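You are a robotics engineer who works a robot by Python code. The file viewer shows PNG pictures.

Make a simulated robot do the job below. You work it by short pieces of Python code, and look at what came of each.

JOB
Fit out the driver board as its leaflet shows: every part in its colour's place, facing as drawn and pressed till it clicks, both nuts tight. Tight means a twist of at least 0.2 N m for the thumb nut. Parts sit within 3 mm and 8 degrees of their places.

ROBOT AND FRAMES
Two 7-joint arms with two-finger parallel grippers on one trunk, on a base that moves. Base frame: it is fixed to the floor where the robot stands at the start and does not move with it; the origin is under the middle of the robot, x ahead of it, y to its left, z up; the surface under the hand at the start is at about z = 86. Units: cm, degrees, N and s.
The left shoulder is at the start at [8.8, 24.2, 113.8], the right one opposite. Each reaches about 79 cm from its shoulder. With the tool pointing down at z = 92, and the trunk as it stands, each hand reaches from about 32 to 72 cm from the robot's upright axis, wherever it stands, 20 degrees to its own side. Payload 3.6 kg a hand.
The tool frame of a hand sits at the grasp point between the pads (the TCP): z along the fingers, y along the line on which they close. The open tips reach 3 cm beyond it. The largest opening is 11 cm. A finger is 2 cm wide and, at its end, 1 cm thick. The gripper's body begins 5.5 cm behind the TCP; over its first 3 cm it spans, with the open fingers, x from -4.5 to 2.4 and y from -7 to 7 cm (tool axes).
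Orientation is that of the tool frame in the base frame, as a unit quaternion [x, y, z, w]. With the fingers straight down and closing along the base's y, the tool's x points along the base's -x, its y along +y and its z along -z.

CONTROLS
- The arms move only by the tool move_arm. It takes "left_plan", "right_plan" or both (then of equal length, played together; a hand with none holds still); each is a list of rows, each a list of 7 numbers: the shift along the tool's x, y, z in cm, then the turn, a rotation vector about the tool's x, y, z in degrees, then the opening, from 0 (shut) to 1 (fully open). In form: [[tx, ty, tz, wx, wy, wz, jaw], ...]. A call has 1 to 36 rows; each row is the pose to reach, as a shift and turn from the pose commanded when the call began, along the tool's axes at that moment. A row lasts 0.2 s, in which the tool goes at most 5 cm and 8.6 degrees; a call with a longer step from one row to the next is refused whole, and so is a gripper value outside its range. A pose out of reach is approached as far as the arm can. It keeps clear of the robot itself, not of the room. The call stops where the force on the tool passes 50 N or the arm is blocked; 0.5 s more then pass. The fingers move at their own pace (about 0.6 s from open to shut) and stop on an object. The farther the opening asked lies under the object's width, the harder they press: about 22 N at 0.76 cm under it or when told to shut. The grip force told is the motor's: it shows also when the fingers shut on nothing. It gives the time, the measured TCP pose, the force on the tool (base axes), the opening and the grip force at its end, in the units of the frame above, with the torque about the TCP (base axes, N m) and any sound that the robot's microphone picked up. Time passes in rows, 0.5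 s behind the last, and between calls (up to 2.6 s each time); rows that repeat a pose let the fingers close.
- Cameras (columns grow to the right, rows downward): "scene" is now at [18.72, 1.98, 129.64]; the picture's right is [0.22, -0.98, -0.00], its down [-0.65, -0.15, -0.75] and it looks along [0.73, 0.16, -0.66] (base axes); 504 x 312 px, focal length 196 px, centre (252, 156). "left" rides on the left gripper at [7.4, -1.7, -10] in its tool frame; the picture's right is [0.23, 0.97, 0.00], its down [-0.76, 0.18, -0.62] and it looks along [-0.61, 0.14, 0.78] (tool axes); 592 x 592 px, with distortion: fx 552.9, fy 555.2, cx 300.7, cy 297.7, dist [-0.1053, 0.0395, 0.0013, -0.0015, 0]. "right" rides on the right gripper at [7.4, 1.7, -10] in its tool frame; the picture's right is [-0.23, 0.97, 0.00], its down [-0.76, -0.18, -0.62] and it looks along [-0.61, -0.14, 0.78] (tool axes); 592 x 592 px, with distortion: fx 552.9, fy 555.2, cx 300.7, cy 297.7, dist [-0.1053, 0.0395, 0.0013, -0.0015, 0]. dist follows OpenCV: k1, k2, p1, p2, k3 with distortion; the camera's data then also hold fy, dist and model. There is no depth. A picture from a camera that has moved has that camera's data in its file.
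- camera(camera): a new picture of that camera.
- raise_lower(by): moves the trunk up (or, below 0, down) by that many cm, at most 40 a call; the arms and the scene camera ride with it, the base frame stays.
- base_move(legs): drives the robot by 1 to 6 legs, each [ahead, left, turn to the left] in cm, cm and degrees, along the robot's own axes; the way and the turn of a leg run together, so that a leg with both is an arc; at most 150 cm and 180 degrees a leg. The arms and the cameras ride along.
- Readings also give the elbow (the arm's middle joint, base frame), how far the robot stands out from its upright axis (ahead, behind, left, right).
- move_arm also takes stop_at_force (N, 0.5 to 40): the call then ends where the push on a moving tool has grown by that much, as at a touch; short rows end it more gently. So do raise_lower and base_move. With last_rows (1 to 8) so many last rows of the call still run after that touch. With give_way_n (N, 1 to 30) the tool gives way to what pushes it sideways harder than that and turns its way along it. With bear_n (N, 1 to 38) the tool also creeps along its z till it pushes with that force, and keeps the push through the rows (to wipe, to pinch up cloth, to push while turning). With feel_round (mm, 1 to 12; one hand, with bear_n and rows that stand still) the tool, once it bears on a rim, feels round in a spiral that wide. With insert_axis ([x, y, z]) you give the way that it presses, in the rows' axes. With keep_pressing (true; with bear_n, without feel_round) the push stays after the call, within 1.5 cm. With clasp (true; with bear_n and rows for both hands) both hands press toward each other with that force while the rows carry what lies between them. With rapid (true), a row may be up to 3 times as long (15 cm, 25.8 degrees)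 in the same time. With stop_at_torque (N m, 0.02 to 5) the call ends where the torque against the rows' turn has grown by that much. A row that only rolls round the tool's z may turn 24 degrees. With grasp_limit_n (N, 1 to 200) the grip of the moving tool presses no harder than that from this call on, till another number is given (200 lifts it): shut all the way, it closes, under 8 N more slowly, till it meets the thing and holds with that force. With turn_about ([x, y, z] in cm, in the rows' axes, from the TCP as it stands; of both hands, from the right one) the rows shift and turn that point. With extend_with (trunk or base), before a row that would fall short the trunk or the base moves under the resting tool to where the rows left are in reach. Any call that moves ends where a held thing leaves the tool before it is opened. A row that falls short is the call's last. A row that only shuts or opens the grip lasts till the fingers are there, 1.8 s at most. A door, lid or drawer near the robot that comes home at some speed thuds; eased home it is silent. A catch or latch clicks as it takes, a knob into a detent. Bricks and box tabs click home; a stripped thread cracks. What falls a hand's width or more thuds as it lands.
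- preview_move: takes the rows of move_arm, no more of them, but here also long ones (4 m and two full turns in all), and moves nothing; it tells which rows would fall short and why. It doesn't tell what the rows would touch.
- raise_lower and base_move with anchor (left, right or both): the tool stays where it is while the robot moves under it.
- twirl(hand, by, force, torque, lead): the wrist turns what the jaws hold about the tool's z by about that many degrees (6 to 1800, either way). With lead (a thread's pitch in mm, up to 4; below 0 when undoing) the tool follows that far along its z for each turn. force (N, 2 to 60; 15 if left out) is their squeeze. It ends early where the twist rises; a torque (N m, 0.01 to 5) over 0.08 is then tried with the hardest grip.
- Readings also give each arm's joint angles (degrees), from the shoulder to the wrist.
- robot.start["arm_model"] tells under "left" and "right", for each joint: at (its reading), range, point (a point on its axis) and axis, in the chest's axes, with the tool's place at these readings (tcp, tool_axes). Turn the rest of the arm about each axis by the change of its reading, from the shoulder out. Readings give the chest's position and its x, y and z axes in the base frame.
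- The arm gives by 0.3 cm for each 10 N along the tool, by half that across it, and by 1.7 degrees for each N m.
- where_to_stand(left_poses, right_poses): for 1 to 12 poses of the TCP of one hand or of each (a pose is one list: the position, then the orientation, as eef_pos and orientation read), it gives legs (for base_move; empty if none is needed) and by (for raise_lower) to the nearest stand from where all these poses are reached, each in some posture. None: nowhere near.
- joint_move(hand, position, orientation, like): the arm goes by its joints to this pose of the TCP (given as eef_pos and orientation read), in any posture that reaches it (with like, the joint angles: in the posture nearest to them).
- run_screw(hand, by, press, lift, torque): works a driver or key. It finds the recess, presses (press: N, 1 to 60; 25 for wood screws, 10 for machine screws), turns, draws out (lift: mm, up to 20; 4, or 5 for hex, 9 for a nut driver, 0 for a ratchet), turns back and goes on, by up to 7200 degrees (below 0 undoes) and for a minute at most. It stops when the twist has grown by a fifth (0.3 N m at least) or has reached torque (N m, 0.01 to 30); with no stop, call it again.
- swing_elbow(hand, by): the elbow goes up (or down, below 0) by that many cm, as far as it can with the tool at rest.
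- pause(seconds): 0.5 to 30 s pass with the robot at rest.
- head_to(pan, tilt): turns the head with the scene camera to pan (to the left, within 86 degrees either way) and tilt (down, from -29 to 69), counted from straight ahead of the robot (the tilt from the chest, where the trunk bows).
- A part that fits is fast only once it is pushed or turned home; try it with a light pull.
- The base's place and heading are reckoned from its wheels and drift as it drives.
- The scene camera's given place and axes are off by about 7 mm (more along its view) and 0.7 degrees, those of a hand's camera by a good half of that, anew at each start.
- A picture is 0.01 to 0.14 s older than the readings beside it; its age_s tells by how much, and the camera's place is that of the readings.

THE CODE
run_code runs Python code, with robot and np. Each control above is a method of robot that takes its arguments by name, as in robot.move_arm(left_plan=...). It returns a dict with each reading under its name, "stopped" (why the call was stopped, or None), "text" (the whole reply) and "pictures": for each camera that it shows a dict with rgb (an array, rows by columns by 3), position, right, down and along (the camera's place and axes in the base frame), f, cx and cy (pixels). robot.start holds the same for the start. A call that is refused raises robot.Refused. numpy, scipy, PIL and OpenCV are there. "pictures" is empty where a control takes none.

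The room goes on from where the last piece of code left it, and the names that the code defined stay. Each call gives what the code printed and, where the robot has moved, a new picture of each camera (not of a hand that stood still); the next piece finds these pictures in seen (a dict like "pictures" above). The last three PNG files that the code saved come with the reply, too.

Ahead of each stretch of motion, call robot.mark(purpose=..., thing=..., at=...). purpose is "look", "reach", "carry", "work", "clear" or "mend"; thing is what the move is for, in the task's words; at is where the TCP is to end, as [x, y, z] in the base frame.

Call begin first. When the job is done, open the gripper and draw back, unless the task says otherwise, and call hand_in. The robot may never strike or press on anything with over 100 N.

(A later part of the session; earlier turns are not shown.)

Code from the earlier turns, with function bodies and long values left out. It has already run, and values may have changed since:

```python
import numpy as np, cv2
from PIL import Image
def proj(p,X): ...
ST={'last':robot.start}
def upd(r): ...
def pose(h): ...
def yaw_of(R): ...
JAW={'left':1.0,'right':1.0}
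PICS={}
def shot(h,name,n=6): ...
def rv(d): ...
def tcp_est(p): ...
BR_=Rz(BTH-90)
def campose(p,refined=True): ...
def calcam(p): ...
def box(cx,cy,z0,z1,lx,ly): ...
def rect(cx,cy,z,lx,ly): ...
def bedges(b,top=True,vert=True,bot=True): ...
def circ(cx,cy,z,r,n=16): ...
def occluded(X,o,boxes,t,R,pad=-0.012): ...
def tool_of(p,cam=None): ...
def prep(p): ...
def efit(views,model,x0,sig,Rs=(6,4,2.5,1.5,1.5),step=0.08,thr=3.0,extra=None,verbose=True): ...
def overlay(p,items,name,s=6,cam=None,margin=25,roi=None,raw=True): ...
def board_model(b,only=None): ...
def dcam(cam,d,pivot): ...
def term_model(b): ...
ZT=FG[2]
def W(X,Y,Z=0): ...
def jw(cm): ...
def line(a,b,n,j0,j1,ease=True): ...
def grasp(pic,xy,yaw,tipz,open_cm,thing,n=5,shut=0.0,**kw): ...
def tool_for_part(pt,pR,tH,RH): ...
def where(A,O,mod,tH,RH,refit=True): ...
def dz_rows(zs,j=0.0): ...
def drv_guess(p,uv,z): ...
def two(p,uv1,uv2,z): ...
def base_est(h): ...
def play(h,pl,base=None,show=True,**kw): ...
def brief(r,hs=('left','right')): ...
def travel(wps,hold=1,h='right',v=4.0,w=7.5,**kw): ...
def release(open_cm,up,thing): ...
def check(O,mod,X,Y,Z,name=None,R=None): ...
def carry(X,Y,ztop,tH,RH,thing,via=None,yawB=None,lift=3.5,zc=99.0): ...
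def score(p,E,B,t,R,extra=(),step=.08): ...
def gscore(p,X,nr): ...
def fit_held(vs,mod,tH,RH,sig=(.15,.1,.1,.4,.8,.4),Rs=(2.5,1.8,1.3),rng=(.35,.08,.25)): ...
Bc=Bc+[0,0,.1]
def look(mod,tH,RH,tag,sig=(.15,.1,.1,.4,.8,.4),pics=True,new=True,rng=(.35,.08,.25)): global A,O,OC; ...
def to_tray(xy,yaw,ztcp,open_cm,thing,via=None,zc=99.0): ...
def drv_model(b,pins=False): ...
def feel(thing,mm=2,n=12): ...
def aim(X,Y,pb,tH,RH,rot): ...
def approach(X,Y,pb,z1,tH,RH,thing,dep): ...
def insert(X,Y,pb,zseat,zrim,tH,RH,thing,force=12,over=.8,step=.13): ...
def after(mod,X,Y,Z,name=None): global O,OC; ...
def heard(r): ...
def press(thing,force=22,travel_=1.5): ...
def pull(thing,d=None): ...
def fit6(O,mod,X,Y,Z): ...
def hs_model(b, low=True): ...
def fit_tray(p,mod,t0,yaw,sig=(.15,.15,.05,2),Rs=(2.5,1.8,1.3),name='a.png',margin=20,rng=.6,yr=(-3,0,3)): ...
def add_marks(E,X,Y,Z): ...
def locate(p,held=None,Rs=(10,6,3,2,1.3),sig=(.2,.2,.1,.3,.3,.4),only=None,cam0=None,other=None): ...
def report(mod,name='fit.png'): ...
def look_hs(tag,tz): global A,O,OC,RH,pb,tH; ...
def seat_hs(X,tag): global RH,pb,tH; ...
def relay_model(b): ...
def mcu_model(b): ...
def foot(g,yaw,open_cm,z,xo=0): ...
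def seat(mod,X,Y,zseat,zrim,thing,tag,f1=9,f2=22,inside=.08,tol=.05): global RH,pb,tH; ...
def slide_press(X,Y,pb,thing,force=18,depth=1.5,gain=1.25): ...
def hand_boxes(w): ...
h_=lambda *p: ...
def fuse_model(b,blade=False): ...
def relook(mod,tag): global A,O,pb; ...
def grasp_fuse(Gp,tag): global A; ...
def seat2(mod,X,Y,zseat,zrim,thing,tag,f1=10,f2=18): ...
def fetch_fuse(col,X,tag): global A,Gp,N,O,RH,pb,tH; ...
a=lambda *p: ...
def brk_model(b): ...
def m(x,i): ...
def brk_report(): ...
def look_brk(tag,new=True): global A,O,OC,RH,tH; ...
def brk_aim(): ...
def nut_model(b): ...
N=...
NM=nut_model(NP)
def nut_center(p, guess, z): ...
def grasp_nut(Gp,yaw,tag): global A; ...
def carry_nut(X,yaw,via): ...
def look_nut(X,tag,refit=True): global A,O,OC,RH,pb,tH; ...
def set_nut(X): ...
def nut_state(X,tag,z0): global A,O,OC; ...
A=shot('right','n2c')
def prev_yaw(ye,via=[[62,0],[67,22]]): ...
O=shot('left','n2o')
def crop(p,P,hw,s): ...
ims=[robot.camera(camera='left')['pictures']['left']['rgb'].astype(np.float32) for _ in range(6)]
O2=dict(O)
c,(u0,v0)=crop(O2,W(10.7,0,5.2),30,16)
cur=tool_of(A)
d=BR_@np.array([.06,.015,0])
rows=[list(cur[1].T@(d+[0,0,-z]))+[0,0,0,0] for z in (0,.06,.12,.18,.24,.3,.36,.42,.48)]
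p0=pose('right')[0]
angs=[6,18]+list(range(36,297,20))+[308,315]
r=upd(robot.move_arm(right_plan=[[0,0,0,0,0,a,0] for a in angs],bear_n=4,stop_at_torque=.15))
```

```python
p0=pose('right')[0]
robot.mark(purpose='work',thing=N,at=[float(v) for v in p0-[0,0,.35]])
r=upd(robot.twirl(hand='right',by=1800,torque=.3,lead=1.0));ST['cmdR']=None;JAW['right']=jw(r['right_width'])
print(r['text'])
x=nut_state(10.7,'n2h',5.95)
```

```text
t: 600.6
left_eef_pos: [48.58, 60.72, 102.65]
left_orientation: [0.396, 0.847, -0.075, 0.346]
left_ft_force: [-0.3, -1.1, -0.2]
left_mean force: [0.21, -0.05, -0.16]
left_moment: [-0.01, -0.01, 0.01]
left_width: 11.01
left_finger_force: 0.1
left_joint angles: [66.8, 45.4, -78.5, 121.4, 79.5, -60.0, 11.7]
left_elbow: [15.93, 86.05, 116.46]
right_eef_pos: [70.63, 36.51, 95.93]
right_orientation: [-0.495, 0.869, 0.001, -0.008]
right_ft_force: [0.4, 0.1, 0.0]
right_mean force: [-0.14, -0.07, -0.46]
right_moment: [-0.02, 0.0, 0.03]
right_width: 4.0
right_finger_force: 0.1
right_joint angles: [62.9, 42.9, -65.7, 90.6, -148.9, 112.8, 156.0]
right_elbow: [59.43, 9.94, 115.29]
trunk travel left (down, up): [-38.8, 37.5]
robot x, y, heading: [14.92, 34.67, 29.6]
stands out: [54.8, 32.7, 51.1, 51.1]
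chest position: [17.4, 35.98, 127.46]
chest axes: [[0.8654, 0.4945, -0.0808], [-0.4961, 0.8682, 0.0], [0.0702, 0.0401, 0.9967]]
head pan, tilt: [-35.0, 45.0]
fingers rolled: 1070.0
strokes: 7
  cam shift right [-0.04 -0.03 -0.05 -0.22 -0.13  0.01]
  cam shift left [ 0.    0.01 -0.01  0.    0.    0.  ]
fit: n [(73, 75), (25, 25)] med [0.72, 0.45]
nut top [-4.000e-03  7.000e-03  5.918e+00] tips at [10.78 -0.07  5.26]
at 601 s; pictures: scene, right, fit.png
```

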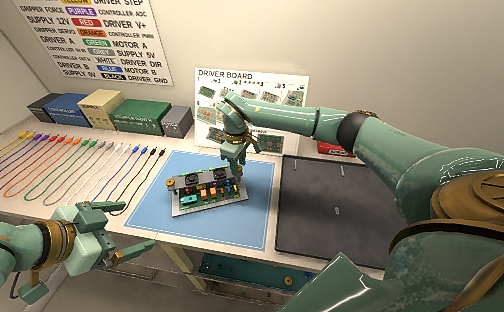

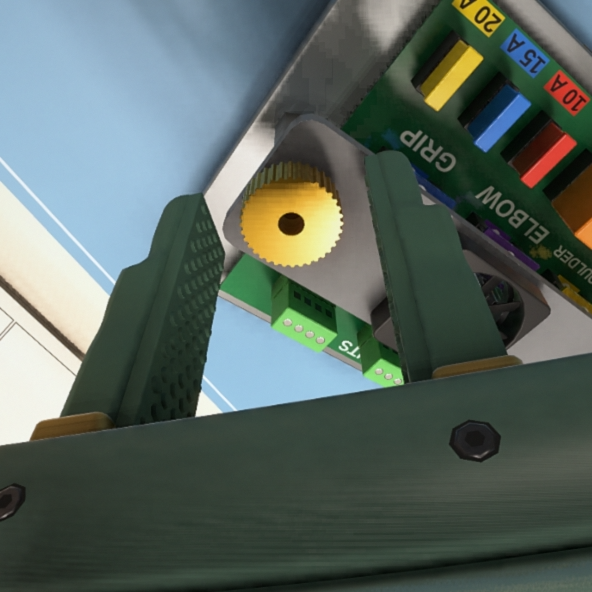

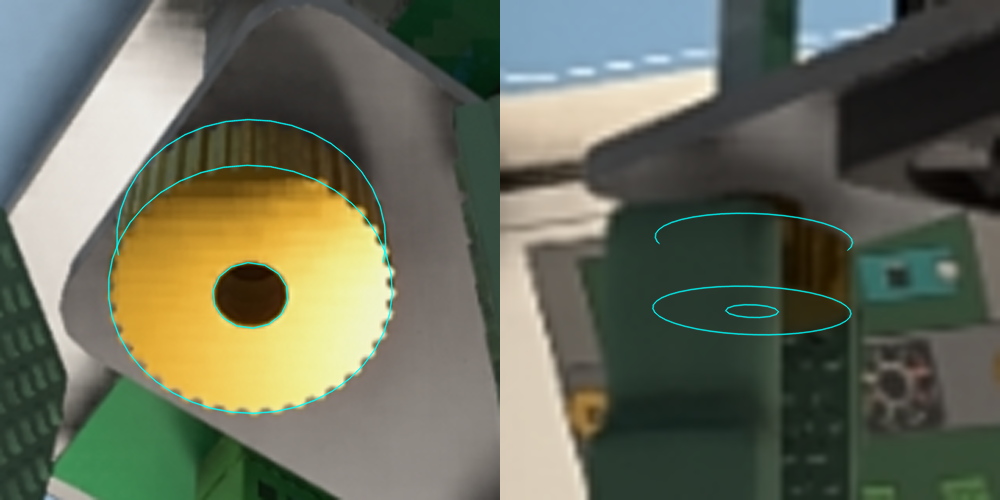

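```python
p0=pose('right')[0]
robot.mark(purpose='work',thing=N,at=[float(v) for v in p0-[0,0,.07]])
r=upd(robot.twirl(hand='right',by=1800,torque=.3,lead=1.0));ST['cmdR']=None;JAW['right']=jw(r['right_width'])
print(r['text'])
x=nut_state(10.7,'n2i',5.85)
```

```text
t: 660.7
left_eef_pos: [48.58, 60.72, 102.66]
left_orientation: [0.396, 0.847, -0.075, 0.346]
left_ft_force: [-0.2, -0.3, 0.0]
left_mean force: [0.26, 0.11, 0.0]
left_moment: [-0.03, 0.05, 0.0]
left_width: 11.01
left_finger_force: 0.1
left_joint angles: [66.8, 45.4, -78.5, 121.4, 79.6, -60.0, 11.7]
left_elbow: [15.93, 86.05, 116.46]
right_eef_pos: [70.58, 36.39, 96.17]
right_orientation: [-0.495, 0.869, 0.003, -0.006]
right_ft_force: [-0.1, -0.1, 0.4]
right_mean force: [0.46, -0.11, 0.29]
right_moment: [0.03, -0.01, 0.01]
right_width: 3.95
right_finger_force: 0.0
right_joint angles: [63.3, 43.3, -66.1, 91.1, -148.1, 112.1, 156.6]
right_elbow: [59.75, 9.56, 115.38]
trunk travel left (down, up): [-38.8, 37.5]
robot x, y, heading: [14.92, 34.67, 29.6]
stands out: [54.7, 32.7, 51.1, 51.2]
chest position: [17.4, 35.97, 127.46]
chest axes: [[0.8654, 0.4945, -0.0808], [-0.4962, 0.8682, 0.0001], [0.0702, 0.04, 0.9967]]
head pan, tilt: [-35.0, 45.0]
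fingers rolled: 900.0
strokes: 6
  cam shift right [-0.04  0.03 -0.08 -0.22 -0.15  0.16]
  cam shift left [ 0.    0.02 -0.   -0.    0.01  0.05]
fit: n [(73, 75), (23, 24)] med [0.59, 0.55]
nut top [-0.006  0.01   5.896] tips at [10.74 -0.05  5.43]
at 661 s; pictures: scene, fit.png
```

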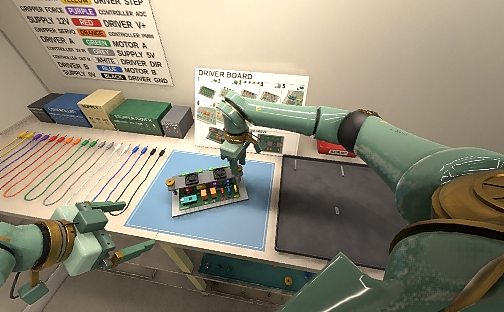

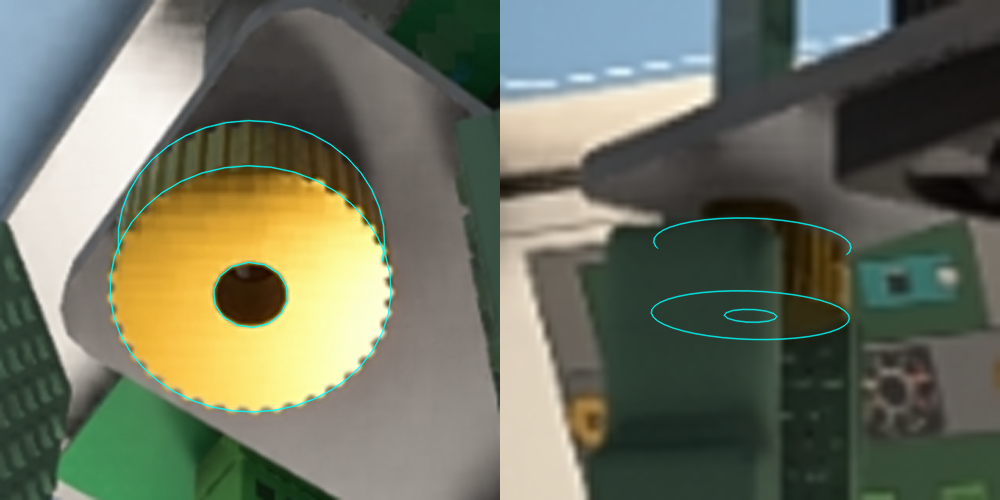

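```python
print({k:v for k,v in r.items() if k not in('text','pictures') and not k.startswith(('left','right'))})
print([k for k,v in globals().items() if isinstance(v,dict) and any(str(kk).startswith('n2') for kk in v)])
def avg(cam,n=6): return np.mean([robot.camera(camera=cam)['pictures'][cam]['rgb'].astype(np.float32) for _ in range(n)],0)
O2=dict(O);O2['rgb']=avg('left');A2=dict(A);A2['rgb']=avg('right')
c1,o1=crop(O2,W(10.7,0,5.0),25,14);c2,o2=crop(O2,W(-10.7,0,5.0),35,10)
for X,c,o,s in((10.7,c1,o1,14),(-10.7,c2,o2,10)):
    for z,rr,col in((4.44,.65,(255,0,255)),(5.85,1.3,(0,255,255))):
        for a in np.linspace(0,2*np.pi,24,endpoint=False):
            q=(proj(calcam(O),W(X+rr*np.cos(a),rr*np.sin(a),z))-o+.5)*s
            cv2.circle(c,(int(q[0]),int(q[1])),2,col,-1)
Image.fromarray(np.concatenate([c1,c2],1)).save('o.png')
c3,_=crop(A2,W(10.7,0,5.9),60,7);Image.fromarray(c3).save('a.png')
```

```text
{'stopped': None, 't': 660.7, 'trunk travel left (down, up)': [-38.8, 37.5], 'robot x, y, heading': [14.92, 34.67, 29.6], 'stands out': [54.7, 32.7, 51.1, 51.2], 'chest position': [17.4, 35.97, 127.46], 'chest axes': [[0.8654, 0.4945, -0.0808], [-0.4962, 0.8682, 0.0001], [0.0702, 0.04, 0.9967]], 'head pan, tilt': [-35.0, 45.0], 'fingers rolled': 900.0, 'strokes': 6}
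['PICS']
at 661 s; pictures: o.png, a.png
```

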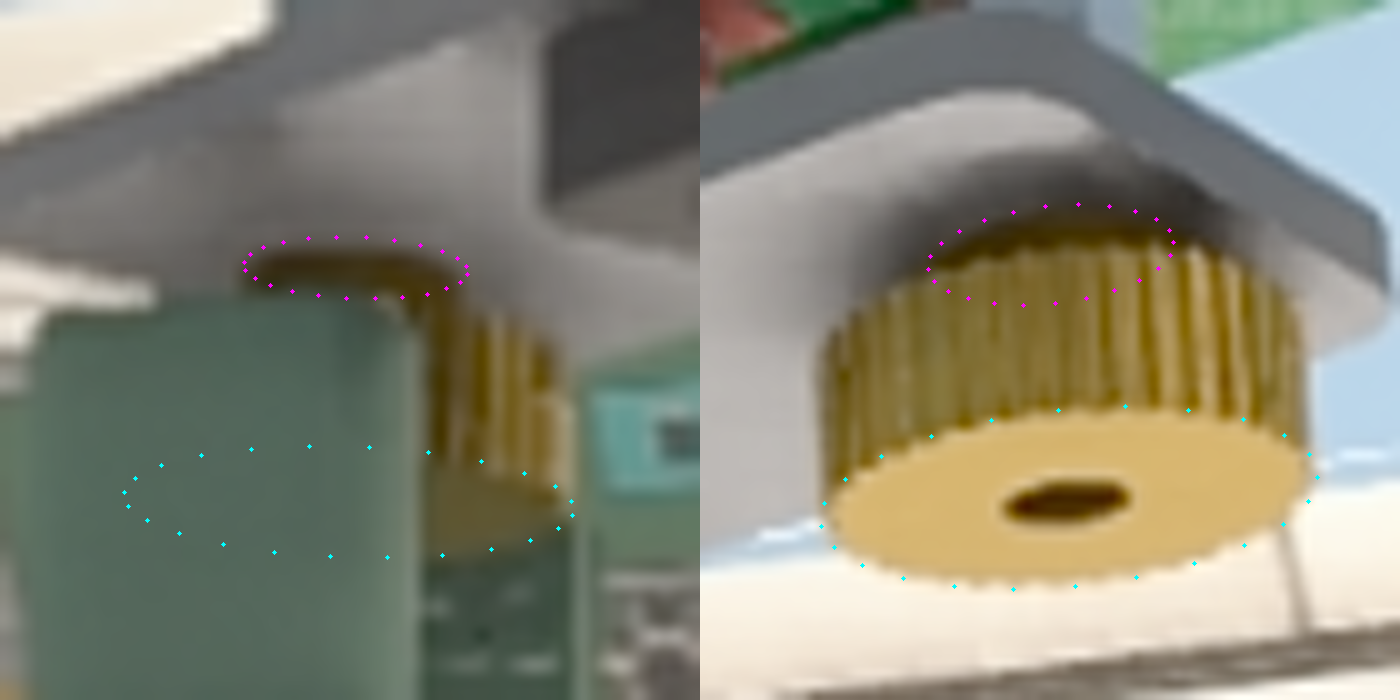

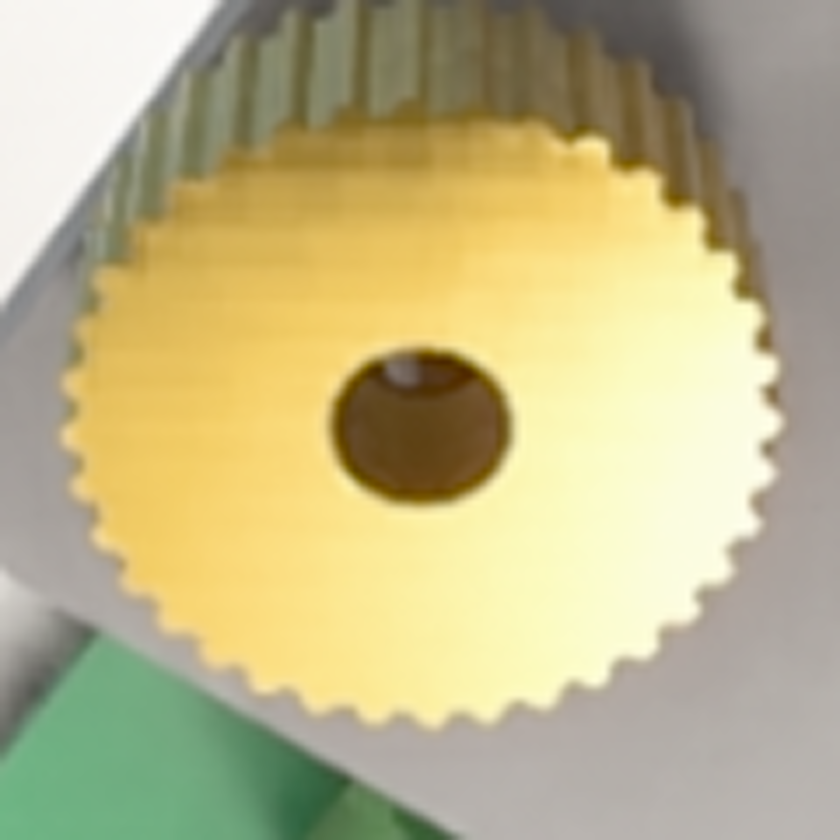

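```python
ks=list(PICS.keys());print(ks[-30:])
sel=[k for k in ks[-30:] if k.endswith('a')]
ims=[]
for k in sel:
    p=PICS[k]
    if p['rgb'].shape[0]!=592: continue
    im=p['rgb'][190:256,256:326].astype(np.float32)/255
    im=cv2.resize((np.clip(im**.55,0,1)*255).astype(np.uint8),None,fx=5,fy=5,interpolation=cv2.INTER_CUBIC)
    cv2.putText(im,k,(5,20),0,.7,(255,0,0),2);ims.append(im)
while len(ims)%4: ims.append(ims[0]*0)
Image.fromarray(np.concatenate([np.concatenate(ims[i:i+4],1) for i in range(0,len(ims),4)],0)).save('a.png')
```

```text
['B4o', 'tray_N1', 'tray_N1b', 'tray_N1c', 'NLa', 'NLo', 'NL2a', 'NL2o', 'NL3a', 'NL3o', 'NL4a', 'NL4o', 'NL5a', 'NL5o', 'n2a', 'n2b', 'n2c', 'n2o', 'n2da', 'n2do', 'n2ea', 'n2eo', 'n2fa', 'n2fo', 'n2ga', 'n2go', 'n2ha', 'n2ho', 'n2ia', 'n2io']
at 661 s; pictures: a.png
```

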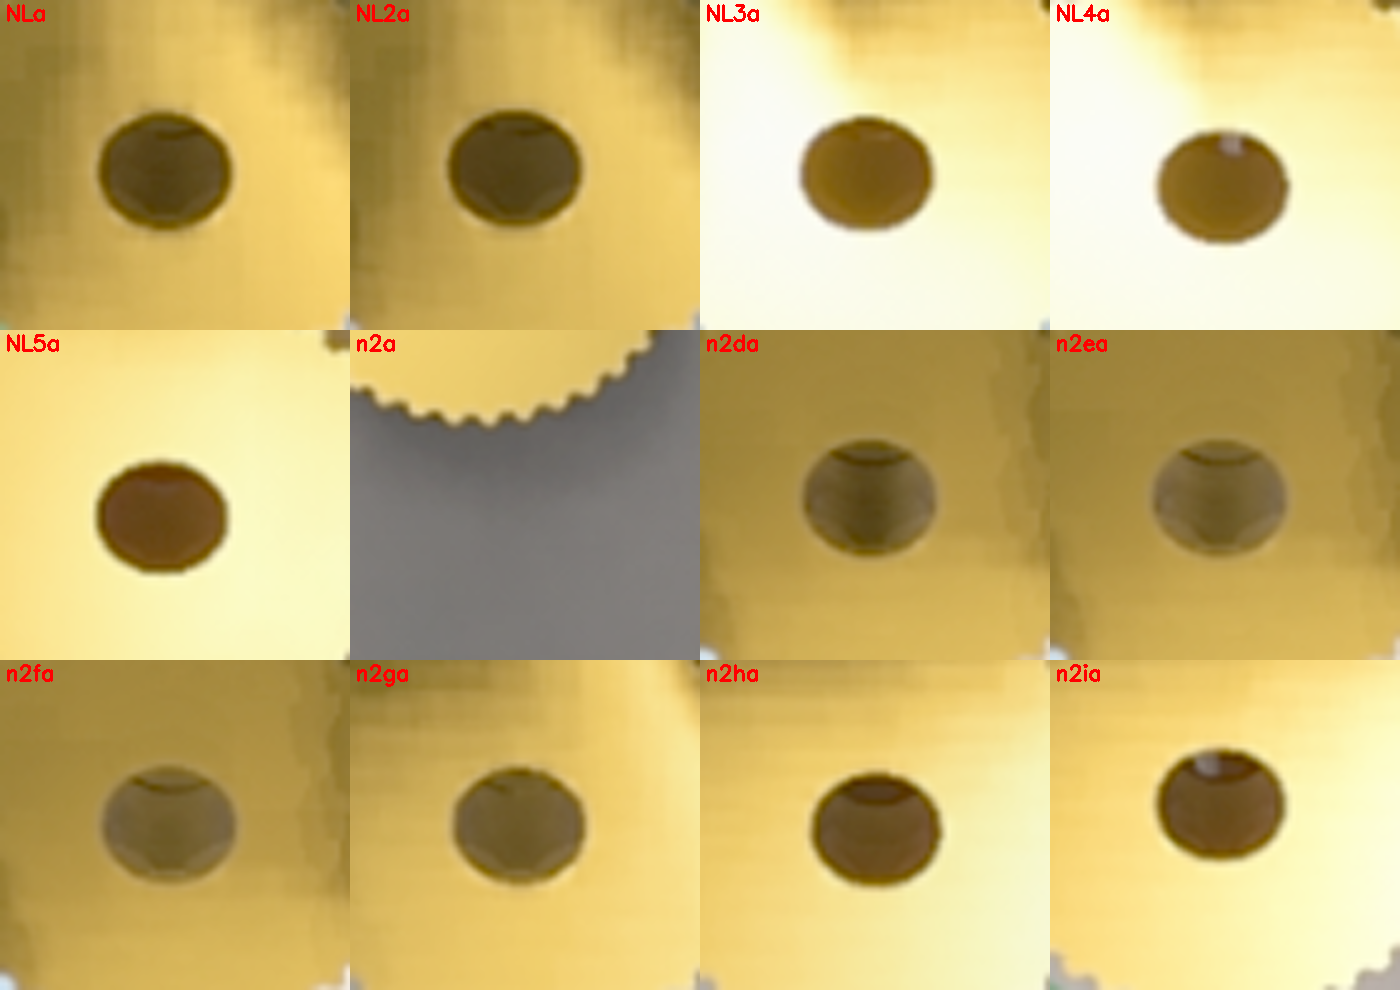

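```python
t,R=tool_of(A);tip=BR_.T@(t+R@[0,0,ZT]-Bc);print(tip)
d=BR_@(np.array([10.694,.01,5.05])-tip);dl=R.T@d;print(dl)
p0=pose('right')[0]
robot.mark(purpose='mend',thing=N,at=[float(v) for v in p0+d])
j=JAW['right'];rows=[]
for s,jj in ((.1,j),(.35,j),(.65,jw(3.6)),(.9,jw(3.4)),(1,jw(3.3)),(1,0),(1,0)):
    rows.append([float(v) for v in dl*s]+[0,0,-70*s,jj])
r=upd(robot.move_arm(right_plan=rows));JAW['right']=0
print(r['stopped'],r['right_eef_pos'],r['right_width'],r['right_finger_force'],r['right_ft_force'],r['right_moment'],r['right_joint angles'])
A=shot('right','n2j')
```

```text
[10.7373414  -0.0509258   5.43244838]
[-0.07632052 -0.02003657  0.38161618]
None [70.76, 36.58, 95.75] 2.49 22.0 [-0.8, -1.8, 0.3] [-0.07, 0.08, 0.02] [71.4, 44.7, -78.8, 90.2, -137.7, 103.0, 92.6]
at 663 s; pictures: scene, right
```

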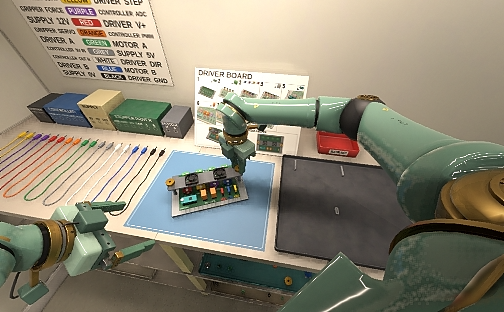

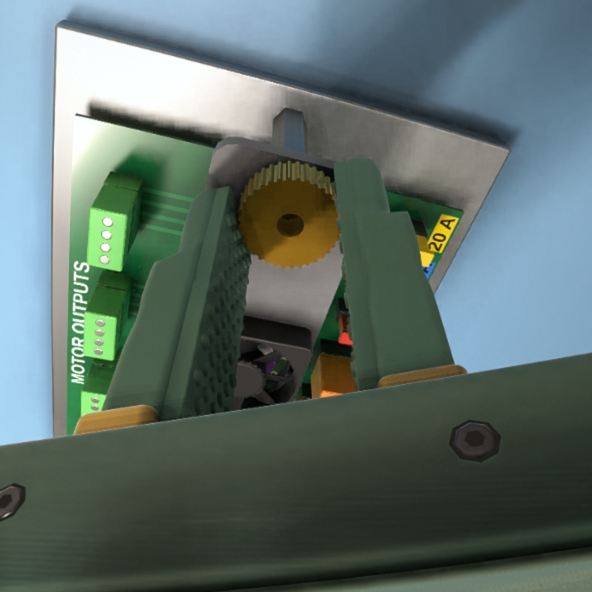

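```python
p0=pose('right')[0];y0=yaw_of(pose('right')[1])
robot.mark(purpose='work',thing=N,at=[float(v) for v in p0])
r=upd(robot.move_arm(right_plan=[[0,0,0,0,0,float(a),0] for a in np.arange(3,61,3)],stop_at_torque=.3))
print(r['stopped'],r['right_eef_pos'],'turned',y0-yaw_of(pose('right')[1]),r['right_width'],r['right_finger_force'],r['right_ft_force'],r['right_moment'],r.get('heard'),r['right_joint angles'])
A=shot('right','n2k')
ims=[]
for k in ('n2j','n2k'):
    im=PICS[k]['rgb'][150:280,225:355].astype(np.float32)/255
    ims.append(cv2.resize((np.clip(im**.6,0,1)*255).astype(np.uint8),None,fx=5,fy=5,interpolation=cv2.INTER_CUBIC))
Image.fromarray(np.concatenate(ims,1)).save('a.png')
```

```text
None [70.75, 36.62, 95.79] turned 60.05694198971328 2.51 21.9 [-1.6, 0.3, 0.6] [0.01, -0.01, 0.19] None [64.3, 43.2, -68.1, 90.2, -146.3, 110.2, 147.2]
at 669 s; pictures: scene, right, a.png
```

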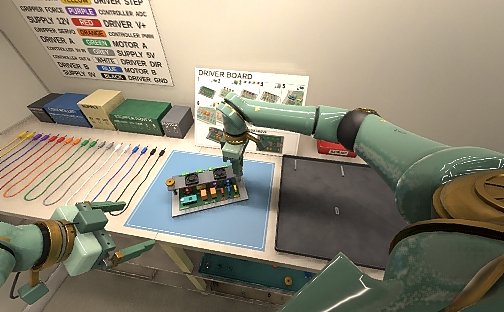

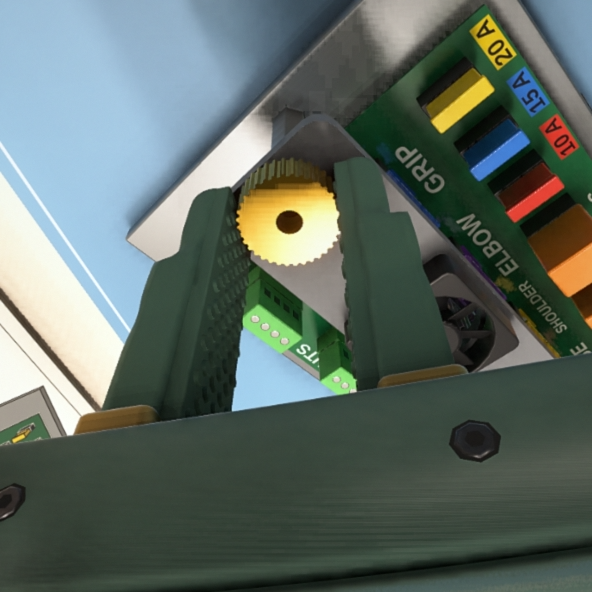

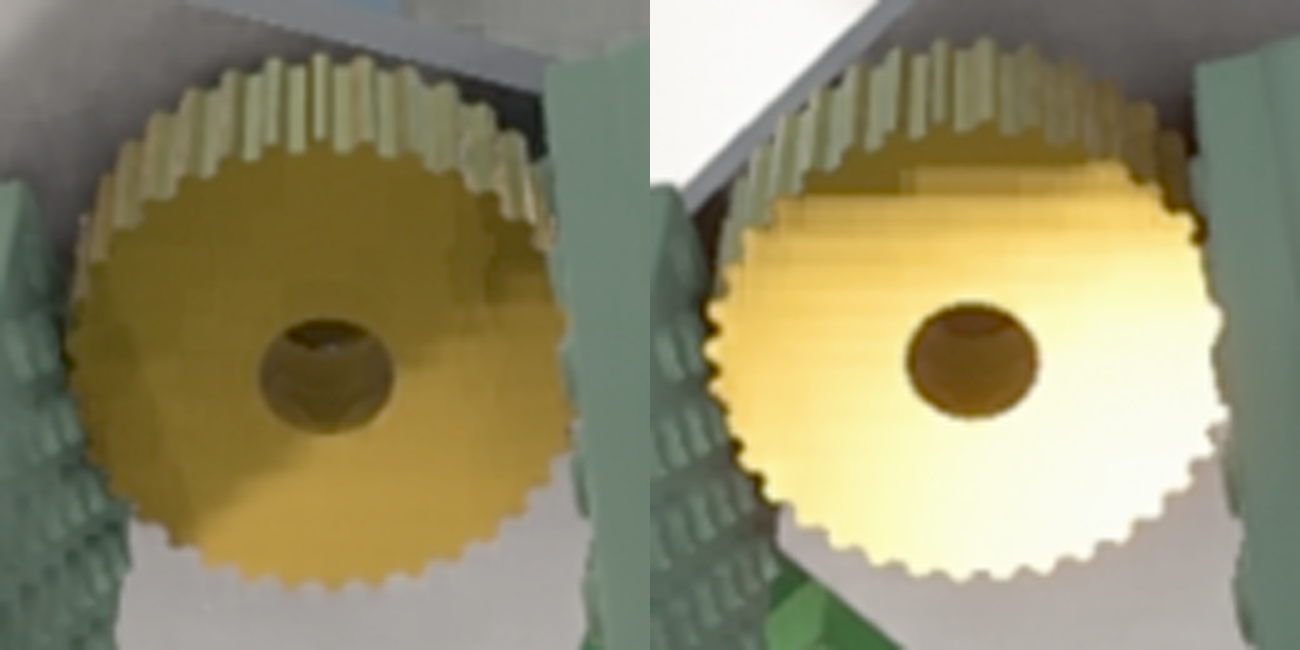

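```python
O=shot('left','n2ko')
a=PICS['n2o']['rgb'].astype(np.float32);b=O['rgb'].astype(np.float32);c=PICS['n2io']['rgb'].astype(np.float32)
def sh(a,b,roi):
    x0,y0,x1,y1=roi;ga=cv2.cvtColor(a,cv2.COLOR_RGB2GRAY)[y0:y1,x0:x1];gb=cv2.cvtColor(b,cv2.COLOR_RGB2GRAY)[y0:y1,x0:x1]
    w=np.eye(2,3,dtype=np.float32);cc,w=cv2.findTransformECC(ga,gb,w,cv2.MOTION_TRANSLATION,(3,100,1e-6));return w[:,2].round(2)
for nm,roi in dict(leftnut=(430,140,510,205),usb=(310,40,400,130),fuse=(150,130,235,200),leaf=(330,310,480,410)).items():
    print(nm,sh(a,c,roi),sh(a,b,roi))
# knurl phase in the tool frame
def phase(k):
    p=PICS[k];t,R=tool_of(p);g=nut_center(p,t+R@[0,0,1.83],(t+R@[0,0,1.83])[2]);c=calcam(p)
    an=np.linspace(-55,55,220)+180;P=[g+R@[1.27*np.cos(np.radians(x)),1.27*np.sin(np.radians(x)),0] for x in an]
    uv=np.array([proj(c,q) for q in P],np.float32);im=p['rgb'].astype(np.float32);y=(im[...,0]-im[...,2])
    v=cv2.remap(y,uv[:,0][None],uv[:,1][None],cv2.INTER_CUBIC)[0];v=v-np.polyval(np.polyfit(an,v,3),an)
    out=[(abs(np.sum(v*np.exp(-1j*n*np.radians(an)))),n,np.degrees(np.angle(np.sum(v*np.exp(-1j*n*np.radians(an-180)))))/n) for n in (36,38,40,42,44)]
    return (R.T@(g-t)).round(3),[(int(a),n,round(ph,2)) for a,n,ph in out],round(yaw_of(R),1)
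for k in ('n2c','n2da','n2fa','n2ga','n2ha','n2ia','n2j','n2k'): print(k,phase(k))
```

```text
leftnut [-0.95  0.29] [-0.85  0.21]
usb [-0.95  0.35] [-0.88  0.33]
fuse [-0.6  0.1] [-0.4   0.09]
leaf [-0.28  0.12] [-0.29  0.06]
n2c (array([0.02 , 0.006, 1.833]), [(2940, 36, np.float64(-0.29)), (1518, 38, np.float64(-0.59)), (517, 40, np.float64(-4.26)), (273, 42, np.float64(3.49)), (429, 44, np.float64(-0.01))], np.float64(-100.0))
n2da (array([0.027, 0.004, 1.839]), [(4535, 36, np.float64(-0.18)), (2847, 38, np.float64(-0.45)), (455, 40, np.float64(-3.32)), (392, 42, np.float64(3.73)), (532, 44, np.float64(0.17))], np.float64(5.2))
n2fa (array([0.042, 0.007, 1.842]), [(4399, 36, np.float64(-0.8)), (2699, 38, np.float64(-1.06)), (542, 40, np.float64(-3.7)), (322, 42, np.float64(3.59)), (596, 44, np.float64(-0.39))], np.float64(5.1))
n2ga (array([0.032, 0.008, 1.834]), [(4121, 36, np.float64(-1.31)), (2194, 38, np.float64(-1.51)), (654, 40, np.float64(3.96)), (493, 42, np.float64(2.83)), (417, 44, np.float64(-0.69))], np.float64(50.1))
n2ha (array([0.008, 0.039, 1.846]), [(2165, 36, np.float64(-2.42)), (1786, 38, np.float64(-3.32)), (722, 40, np.float64(4.22)), (378, 42, np.float64(1.06)), (358, 44, np.float64(-1.08))], np.float64(59.2))
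n2ia (array([0.065, 0.024, 1.831]), [(44, 36, np.float64(-1.49)), (3, 38, np.float64(1.6)), (19, 40, np.float64(-1.82)), (25, 42, np.float64(-1.67)), (18, 44, np.float64(2.82))], np.float64(59.4))
n2j (array([-0.017,  0.006,  1.835]), [(2439, 36, np.float64(-2.27)), (1289, 38, np.float64(-2.21)), (305, 40, np.float64(3.1)), (290, 42, np.float64(2.07)), (336, 44, np.float64(-1.02))], np.float64(129.6))
n2k (array([ 0.067, -0.009,  1.832]), [(148, 36, np.float64(-4.3)), (766, 38, np.float64(1.01)), (381, 40, np.float64(0.3)), (342, 42, np.float64(-3.27)), (196, 44, np.float64(3.56))], np.float64(69.6))
at 669 s; pictures: none, as the robot has not moved
```

```python
def knurl(k):
    im=PICS[k]['rgb'][150:280,225:355].astype(np.float32)/255
    return cv2.resize((np.clip(im**.6,0,1)*255).astype(np.uint8),None,fx=5,fy=5,interpolation=cv2.INTER_CUBIC)
print(robot.camera(camera='right').get('right_moment'))
y0=yaw_of(pose('right')[1])
r=upd(robot.move_arm(right_plan=[[0,0,0,0,0,float(a),0] for a in (1.5,3,4.5)],stop_at_torque=.15))
print(r['stopped'],r['right_eef_pos'],'turned',y0-yaw_of(pose('right')[1]),r['right_width'],r['right_finger_force'],r['right_ft_force'],r['right_moment'],r.get('heard'),r['right_joint angles'])
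A=shot('right','n2l')
Image.fromarray(np.concatenate([knurl('n2k'),knurl('n2l')],1)).save('a.png')
```

```text
None
None [70.75, 36.6, 95.79] turned 4.228630712331011 2.5 21.9 [-1.8, -0.2, 0.6] [-0.04, 0.04, 0.19] None [63.8, 43.1, -67.3, 90.2, -146.9, 110.7, 150.9]
at 670 s; pictures: scene, right, a.png
```

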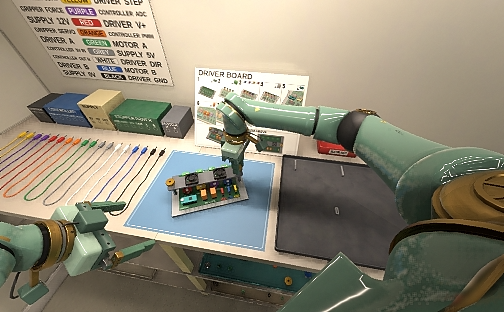

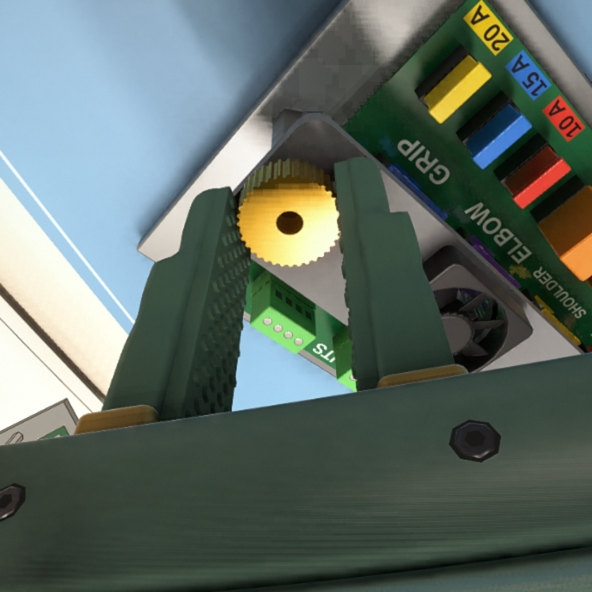

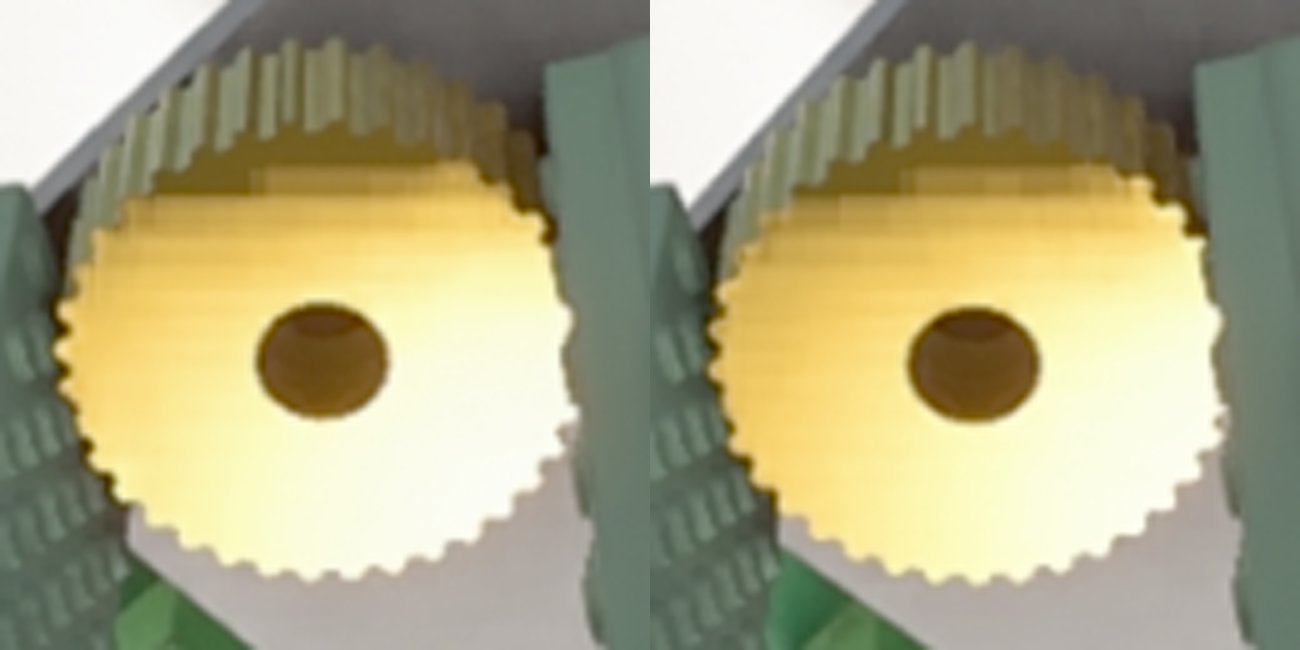

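```python
def phase2(k):
    p=PICS[k];t,R=tool_of(p);c=calcam(p);im=p['rgb'].astype(np.float32)
    sub=im[200:245,268:315,0];m=(sub<(np.percentile(sub,10)+np.percentile(sub,75))/2).astype(np.uint8)
    n,lab,st,cen=cv2.connectedComponentsWithStats(m);i=1+np.argmin(np.linalg.norm(cen[1:]-[22,22],axis=1));uv0=cen[i]+[268,200]
    from scipy.optimize import least_squares
    g=least_squares(lambda x:proj(c,t+R@[x[0],x[1],1.85])-uv0,[0,0]).x;G=t+R@[g[0],g[1],1.85]
    an=np.linspace(-50,50,201)+180;rs=np.linspace(1.1,1.45,36);y=np.clip((im[...,0]-im[...,2])/(im[...,0]+20),0,1).astype(np.float32)
    lum=im[...,:2].mean(2)
    uv=np.array([[proj(c,G+R@[q*np.cos(np.radians(x)),q*np.sin(np.radians(x)),0]) for x in an] for q in rs],np.float32)
    out=[]
    for ch in (y,lum):
        v=cv2.remap(ch,uv[...,0],uv[...,1],cv2.INTER_CUBIC);v=(v-v[-3:].mean(0))/(v[:3].mean(0)-v[-3:].mean(0)+1e-6);v=np.clip(v,-.2,1.2).sum(0)
        v=v-np.polyval(np.polyfit(an,v,4),an);z=np.sum(v*np.exp(-1j*36*np.radians(an-180)))
        out.append((int(abs(z)),round(float(-np.degrees(np.angle(z))/36),2)))
    return g.round(3),out,round(float(yaw_of(R)),1)
for k in ('n2c','n2da','n2fa','n2ga','n2ha','n2ia','n2j','n2k','n2l','NL4a','NL5a'): print(k,phase2(k))
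r=upd(robot.pause(seconds=.5));print(r['right_moment'],r['right_mean force'],r['right_finger_force'])
```

```text
n2c (array([0.089, 0.251]), [(55, 0.86), (396, 1.85)], -100.0)
n2da (array([0.027, 0.   ]), [(261, 0.12), (531, -0.0)], 5.2)
n2fa (array([0.047, 0.004]), [(248, 0.74), (228, 0.77)], 5.1)
n2ga (array([0.038, 0.003]), [(201, 1.22), (329, 1.35)], 50.1)
n2ha (array([0.007, 0.033]), [(113, 1.92), (343, 2.58)], 59.2)
n2ia (array([0.147, 0.04 ]), [(98, 2.48), (339, 2.18)], 59.4)
n2j (array([-0.007,  0.004]), [(250, 2.23), (165, 2.38)], 129.6)
n2k (array([0.064, 0.002]), [(274, -2.71), (335, -3.15)], 69.6)
n2l (array([0.042, 0.006]), [(246, 3.11), (348, 2.88)], 65.3)
NL4a (array([-0.09 , -0.006]), [(287, -4.56), (337, -4.66)], 69.2)
NL5a (array([-0.079, -0.06 ]), [(146, -1.0), (316, -1.2)], -164.9)
[0.0, 0.0, 0.08] [-1.7, 0.54, 0.09] 21.5
at 671 s; pictures: scene
```

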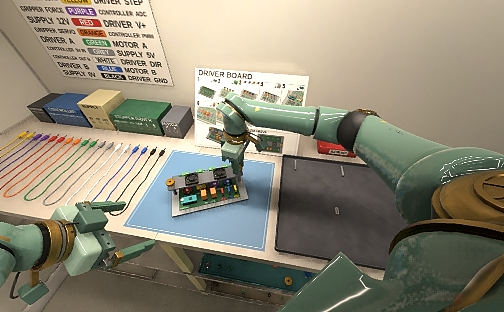

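```python
A=shot('right','n2m');locate(A,(NM[1],W(10.7,0,5.87),BR_),Rs=(8,4,2,1.3));t,R=tool_of(A);tip=BR_.T@(t+R@[0,0,ZT]-Bc);print(tip)
dz=float(np.clip(tip[2]-4.75,.2,.4));p0=pose('right')[0];print(dz)
robot.mark(purpose='mend',thing=N,at=[float(v) for v in p0-[0,0,dz]])
j=jw(3.3)
rows=[[0,0,0,0,0,0,j],[0,0,dz*.3,0,0,-12,j],[.02,0,dz*.7,0,0,-34,j],[.03,0,dz*.95,0,0,-52,j],[.03,0,dz,0,0,-58,j],[.03,0,dz,0,0,-58,0],[.03,0,dz,0,0,-58,0]]
r=upd(robot.move_arm(right_plan=rows))
print(r['stopped'],r['right_eef_pos'],r['right_width'],r['right_finger_force'],r['right_ft_force'],r['right_moment'],r['right_joint angles'])
A=shot('right','n2n');print(phase2('n2n'))
if r['stopped'] is None and r['right_ft_force'][2]<4:
    p0=pose('right')[0];y0=yaw_of(pose('right')[1])
    robot.mark(purpose='work',thing=N,at=[float(v) for v in p0])
    r=upd(robot.move_arm(right_plan=[[0,0,0,0,0,float(a),0] for a in np.arange(5,56,5)],stop_at_torque=.27))
    print(r['stopped'],r['right_eef_pos'],'turned',y0-yaw_of(pose('right')[1]),r['right_width'],r['right_finger_force'],r['right_ft_force'],r['right_moment'],r.get('heard'),r['right_joint angles'])
    A=shot('right','n2p');print(phase2('n2p'))
    Image.fromarray(np.concatenate([knurl('n2n'),knurl('n2p')],1)).save('a.png')
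```

```text
cam shift right [-0.   -0.05 -0.04 -0.27 -0.11  0.08]
[10.65510858  0.04506649  5.03711289]
0.287112894589896
None [70.59, 36.65, 95.5] 2.51 22.2 [-0.2, 2.6, 0.7] [0.02, -0.01, 0.02] [70.4, 44.5, -77.7, 90.0, -138.7, 103.5, 98.9]
(array([0.233, 0.002]), [(95, 2.63), (94, -1.98)], 122.8)
None [70.64, 36.63, 95.5] turned 54.53181853112146 2.47 22.5 [-1.1, -0.3, 1.1] [0.03, 0.07, 0.15] None [63.9, 43.1, -68.0, 90.2, -146.8, 110.1, 148.6]
(array([-0.099, -0.035]), [(302, -3.5), (369, -3.51)], 68.3)
at 676 s; pictures: scene, right, a.png
```

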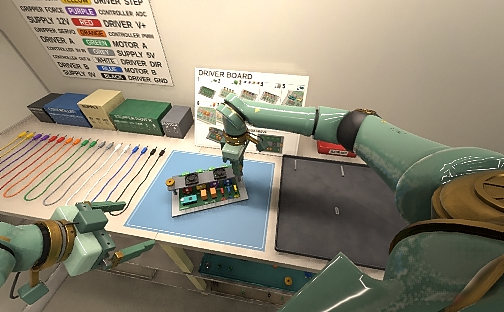

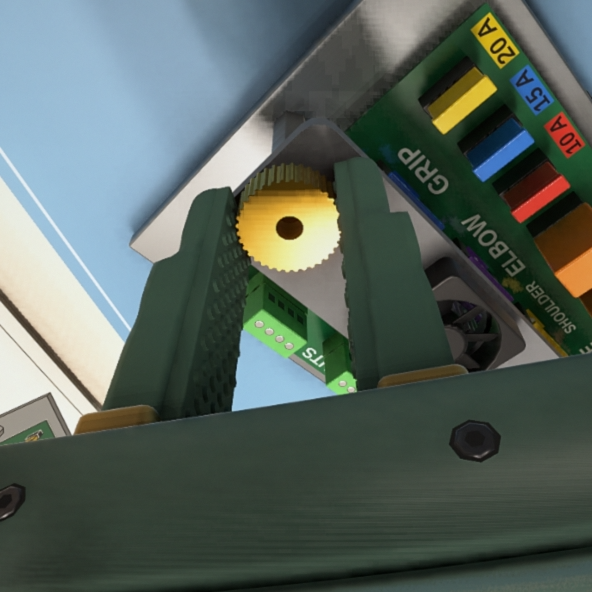

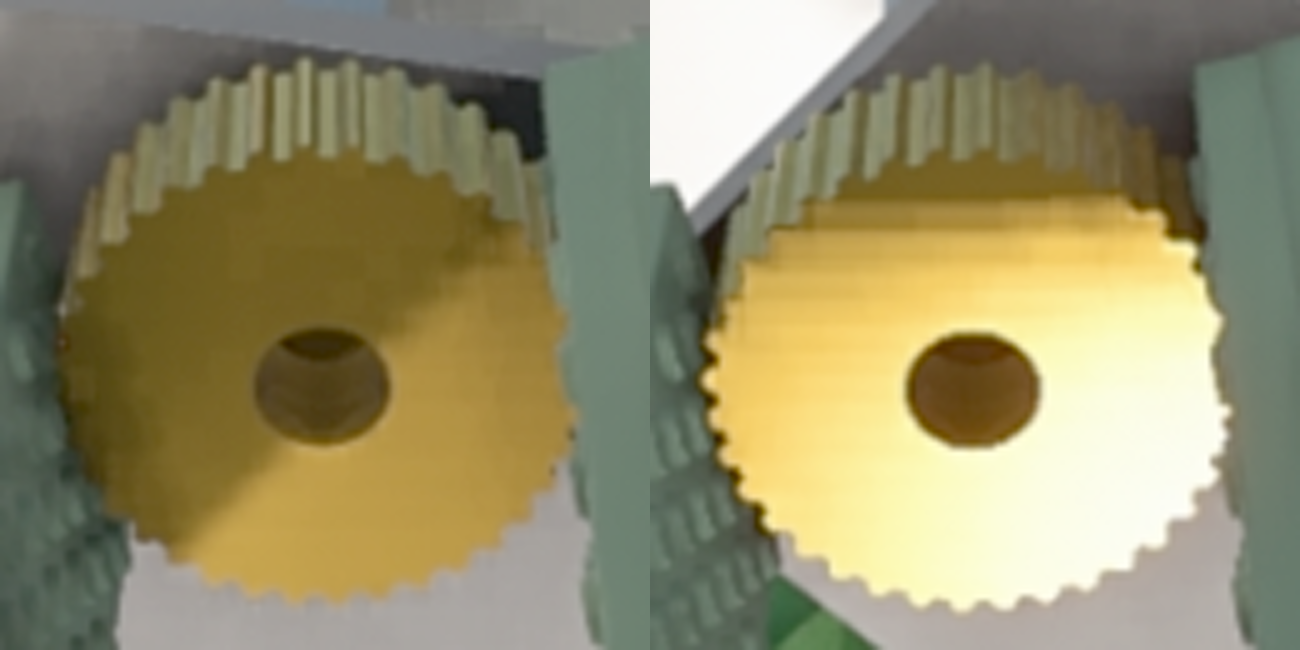

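```python
t0=r['t'];r=upd(robot.pause(seconds=1.5));print(r['t']-t0,r['right_moment'],r['right_mean force'],r['right_finger_force'],r.get("right joints allow a turn about the tool's z of"))
m0=max(r['right_moment'][2],0);y0=yaw_of(pose('right')[1])
r=upd(robot.move_arm(right_plan=[[0,0,0,0,0,float(a),0] for a in (9,19)],stop_at_torque=float(.24-min(m0,.04))))
print(r['stopped'],r['right_eef_pos'],'turned',y0-yaw_of(pose('right')[1]),r['right_width'],r['right_finger_force'],r['right_ft_force'],r['right_moment'],r.get('heard'),r['right_joint angles'])
A=shot('right','n2q');ph=phase2('n2q');print(ph,(ph[1][1][1]-ph[2])%10)
```

```text
1.5 [0.03, 0.1, 0.03] [-0.95, -0.57, 1.26] 21.5 None
None [70.6, 36.41, 95.55] turned 18.792441673382463 2.46 22.3 [-1.5, -0.7, 1.1] [-0.09, -0.08, 0.18] None [61.6, 42.5, -64.5, 90.3, -150.1, 112.8, 165.7]
(array([-0.147, -0.039]), [(205, -2.46), (327, -2.33)], 49.2) 8.469999999999999
at 679 s; pictures: scene, right
```

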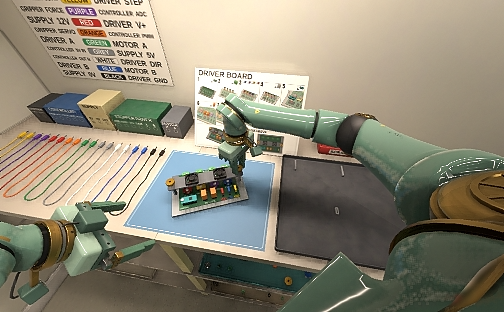

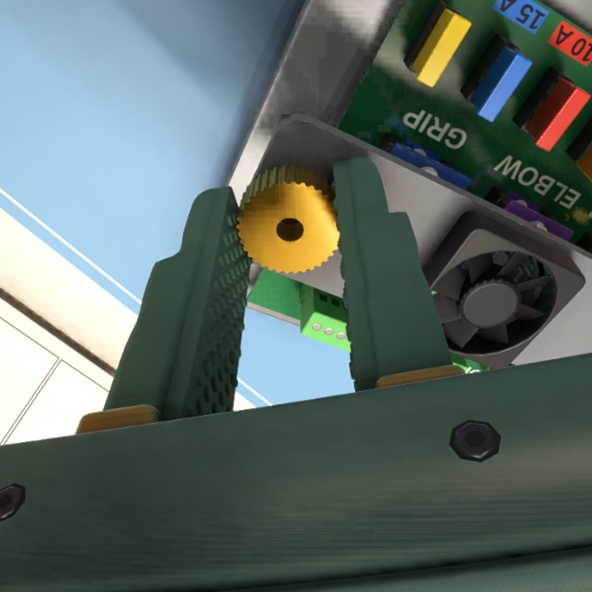

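```python
p0=pose('right')[0];t0=r['t']
robot.mark(purpose='work',thing=N,at=[float(v) for v in p0])
r=upd(robot.twirl(hand='right',by=60,force=60,torque=.28,lead=.8));ST['cmdR']=None;JAW['right']=jw(r['right_width'])
print(r['t']-t0,r['text'])
A=shot('right','n2r');ph=phase2('n2r');print(ph,(ph[1][1][1]-ph[2])%10)
```

```text
26.200000000000045 t: 705.1
left_eef_pos: [48.58, 60.72, 102.66]
left_orientation: [0.396, 0.848, -0.074, 0.346]
left_ft_force: [0.5, 0.4, -0.2]
left_mean force: [0.17, 0.24, -0.03]
left_moment: [-0.02, -0.03, 0.02]
left_width: 11.01
left_finger_force: 0.1
left_joint angles: [66.8, 45.4, -78.5, 121.4, 79.5, -60.0, 11.7]
left_elbow: [16.03, 85.97, 116.57]
right_eef_pos: [70.69, 36.64, 95.54]
right_orientation: [0.823, -0.568, -0.005, 0.005]
right_ft_force: [-0.9, 1.3, 0.5]
right_mean force: [-0.18, -0.3, 0.12]
right_moment: [0.0, 0.03, -0.01]
right_width: 3.84
right_finger_force: 0.0
right_joint angles: [68.9, 44.2, -75.5, 90.0, -140.4, 104.6, 110.1]
right_elbow: [60.51, 9.84, 117.4]
trunk travel left (down, up): [-38.8, 37.5]
robot x, y, heading: [14.92, 34.67, 29.6]
stands out: [55.5, 32.7, 51.1, 51.2]
chest position: [17.4, 35.98, 127.46]
chest axes: [[0.8654, 0.4945, -0.0809], [-0.4961, 0.8682, 0.0], [0.0702, 0.0401, 0.9967]]
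head pan, tilt: [-35.0, 45.0]
fingers rolled: 60.0
strokes: 2
(array([-0.133,  0.004]), [(251, -0.28), (320, -0.25)], 110.7) 9.049999999999997
at 705 s; pictures: scene, right
```

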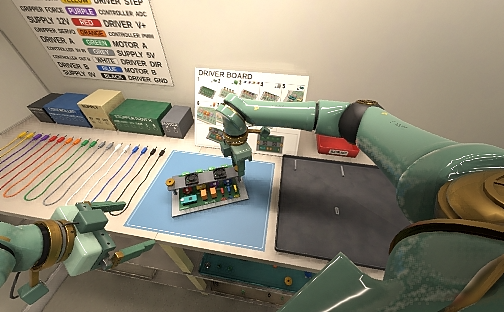

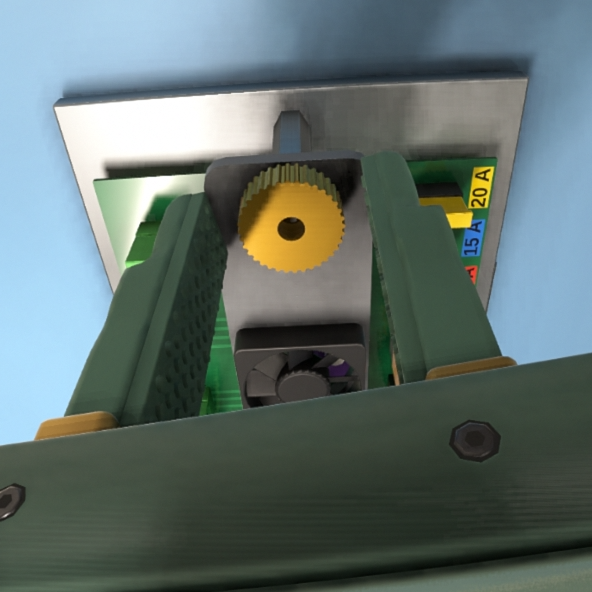

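```python
p0=pose('right')[0]
robot.mark(purpose='work',thing=N,at=[float(v) for v in p0])
r=upd(robot.move_arm(right_plan=[[0,0,0,0,0,0,0]]*2));JAW['right']=0
print(r['t'],r['right_width'],r['right_finger_force'],r['right_ft_force'],r['right_moment']);y0=yaw_of(pose('right')[1])
r=upd(robot.move_arm(right_plan=[[0,0,0,0,0,float(a),0] for a in np.arange(1.5,22,1.5)],stop_at_torque=.23))
print(r['t'],r['stopped'],r['right_eef_pos'],'turned',y0-yaw_of(pose('right')[1]),r['right_width'],r['right_finger_force'],r['right_ft_force'],r['right_moment'],r.get('heard'))
for i in range(3):
    q=upd(robot.pause(seconds=.5));print(q['t'],q['right_moment'])
A=shot('right','n2s');ph=phase2('n2s');print(ph,(ph[1][1][1]-ph[2])%10)
```

```text
706.1 2.46 22.2 [-0.5, 0.2, -0.4] [0.03, 0.12, -0.02]
707.0 stopped in row 3 (right hand): the torque grew by the amount asked; the commanded pose is now the measured one [70.87, 36.52, 95.48] turned 1.7189548539272437 2.5 22.1 [-0.8, -1.1, 0.7] [0.0, 0.06, -0.14] None
707.5 [-0.02, 0.04, -0.07]
708.0 [-0.02, 0.01, -0.08]
708.5 [-0.04, -0.1, 0.0]
(array([-0.199, -0.044]), [(236, -1.94), (295, -1.82)], 109.2) 8.980000000000004
at 709 s; pictures: scene, right
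```

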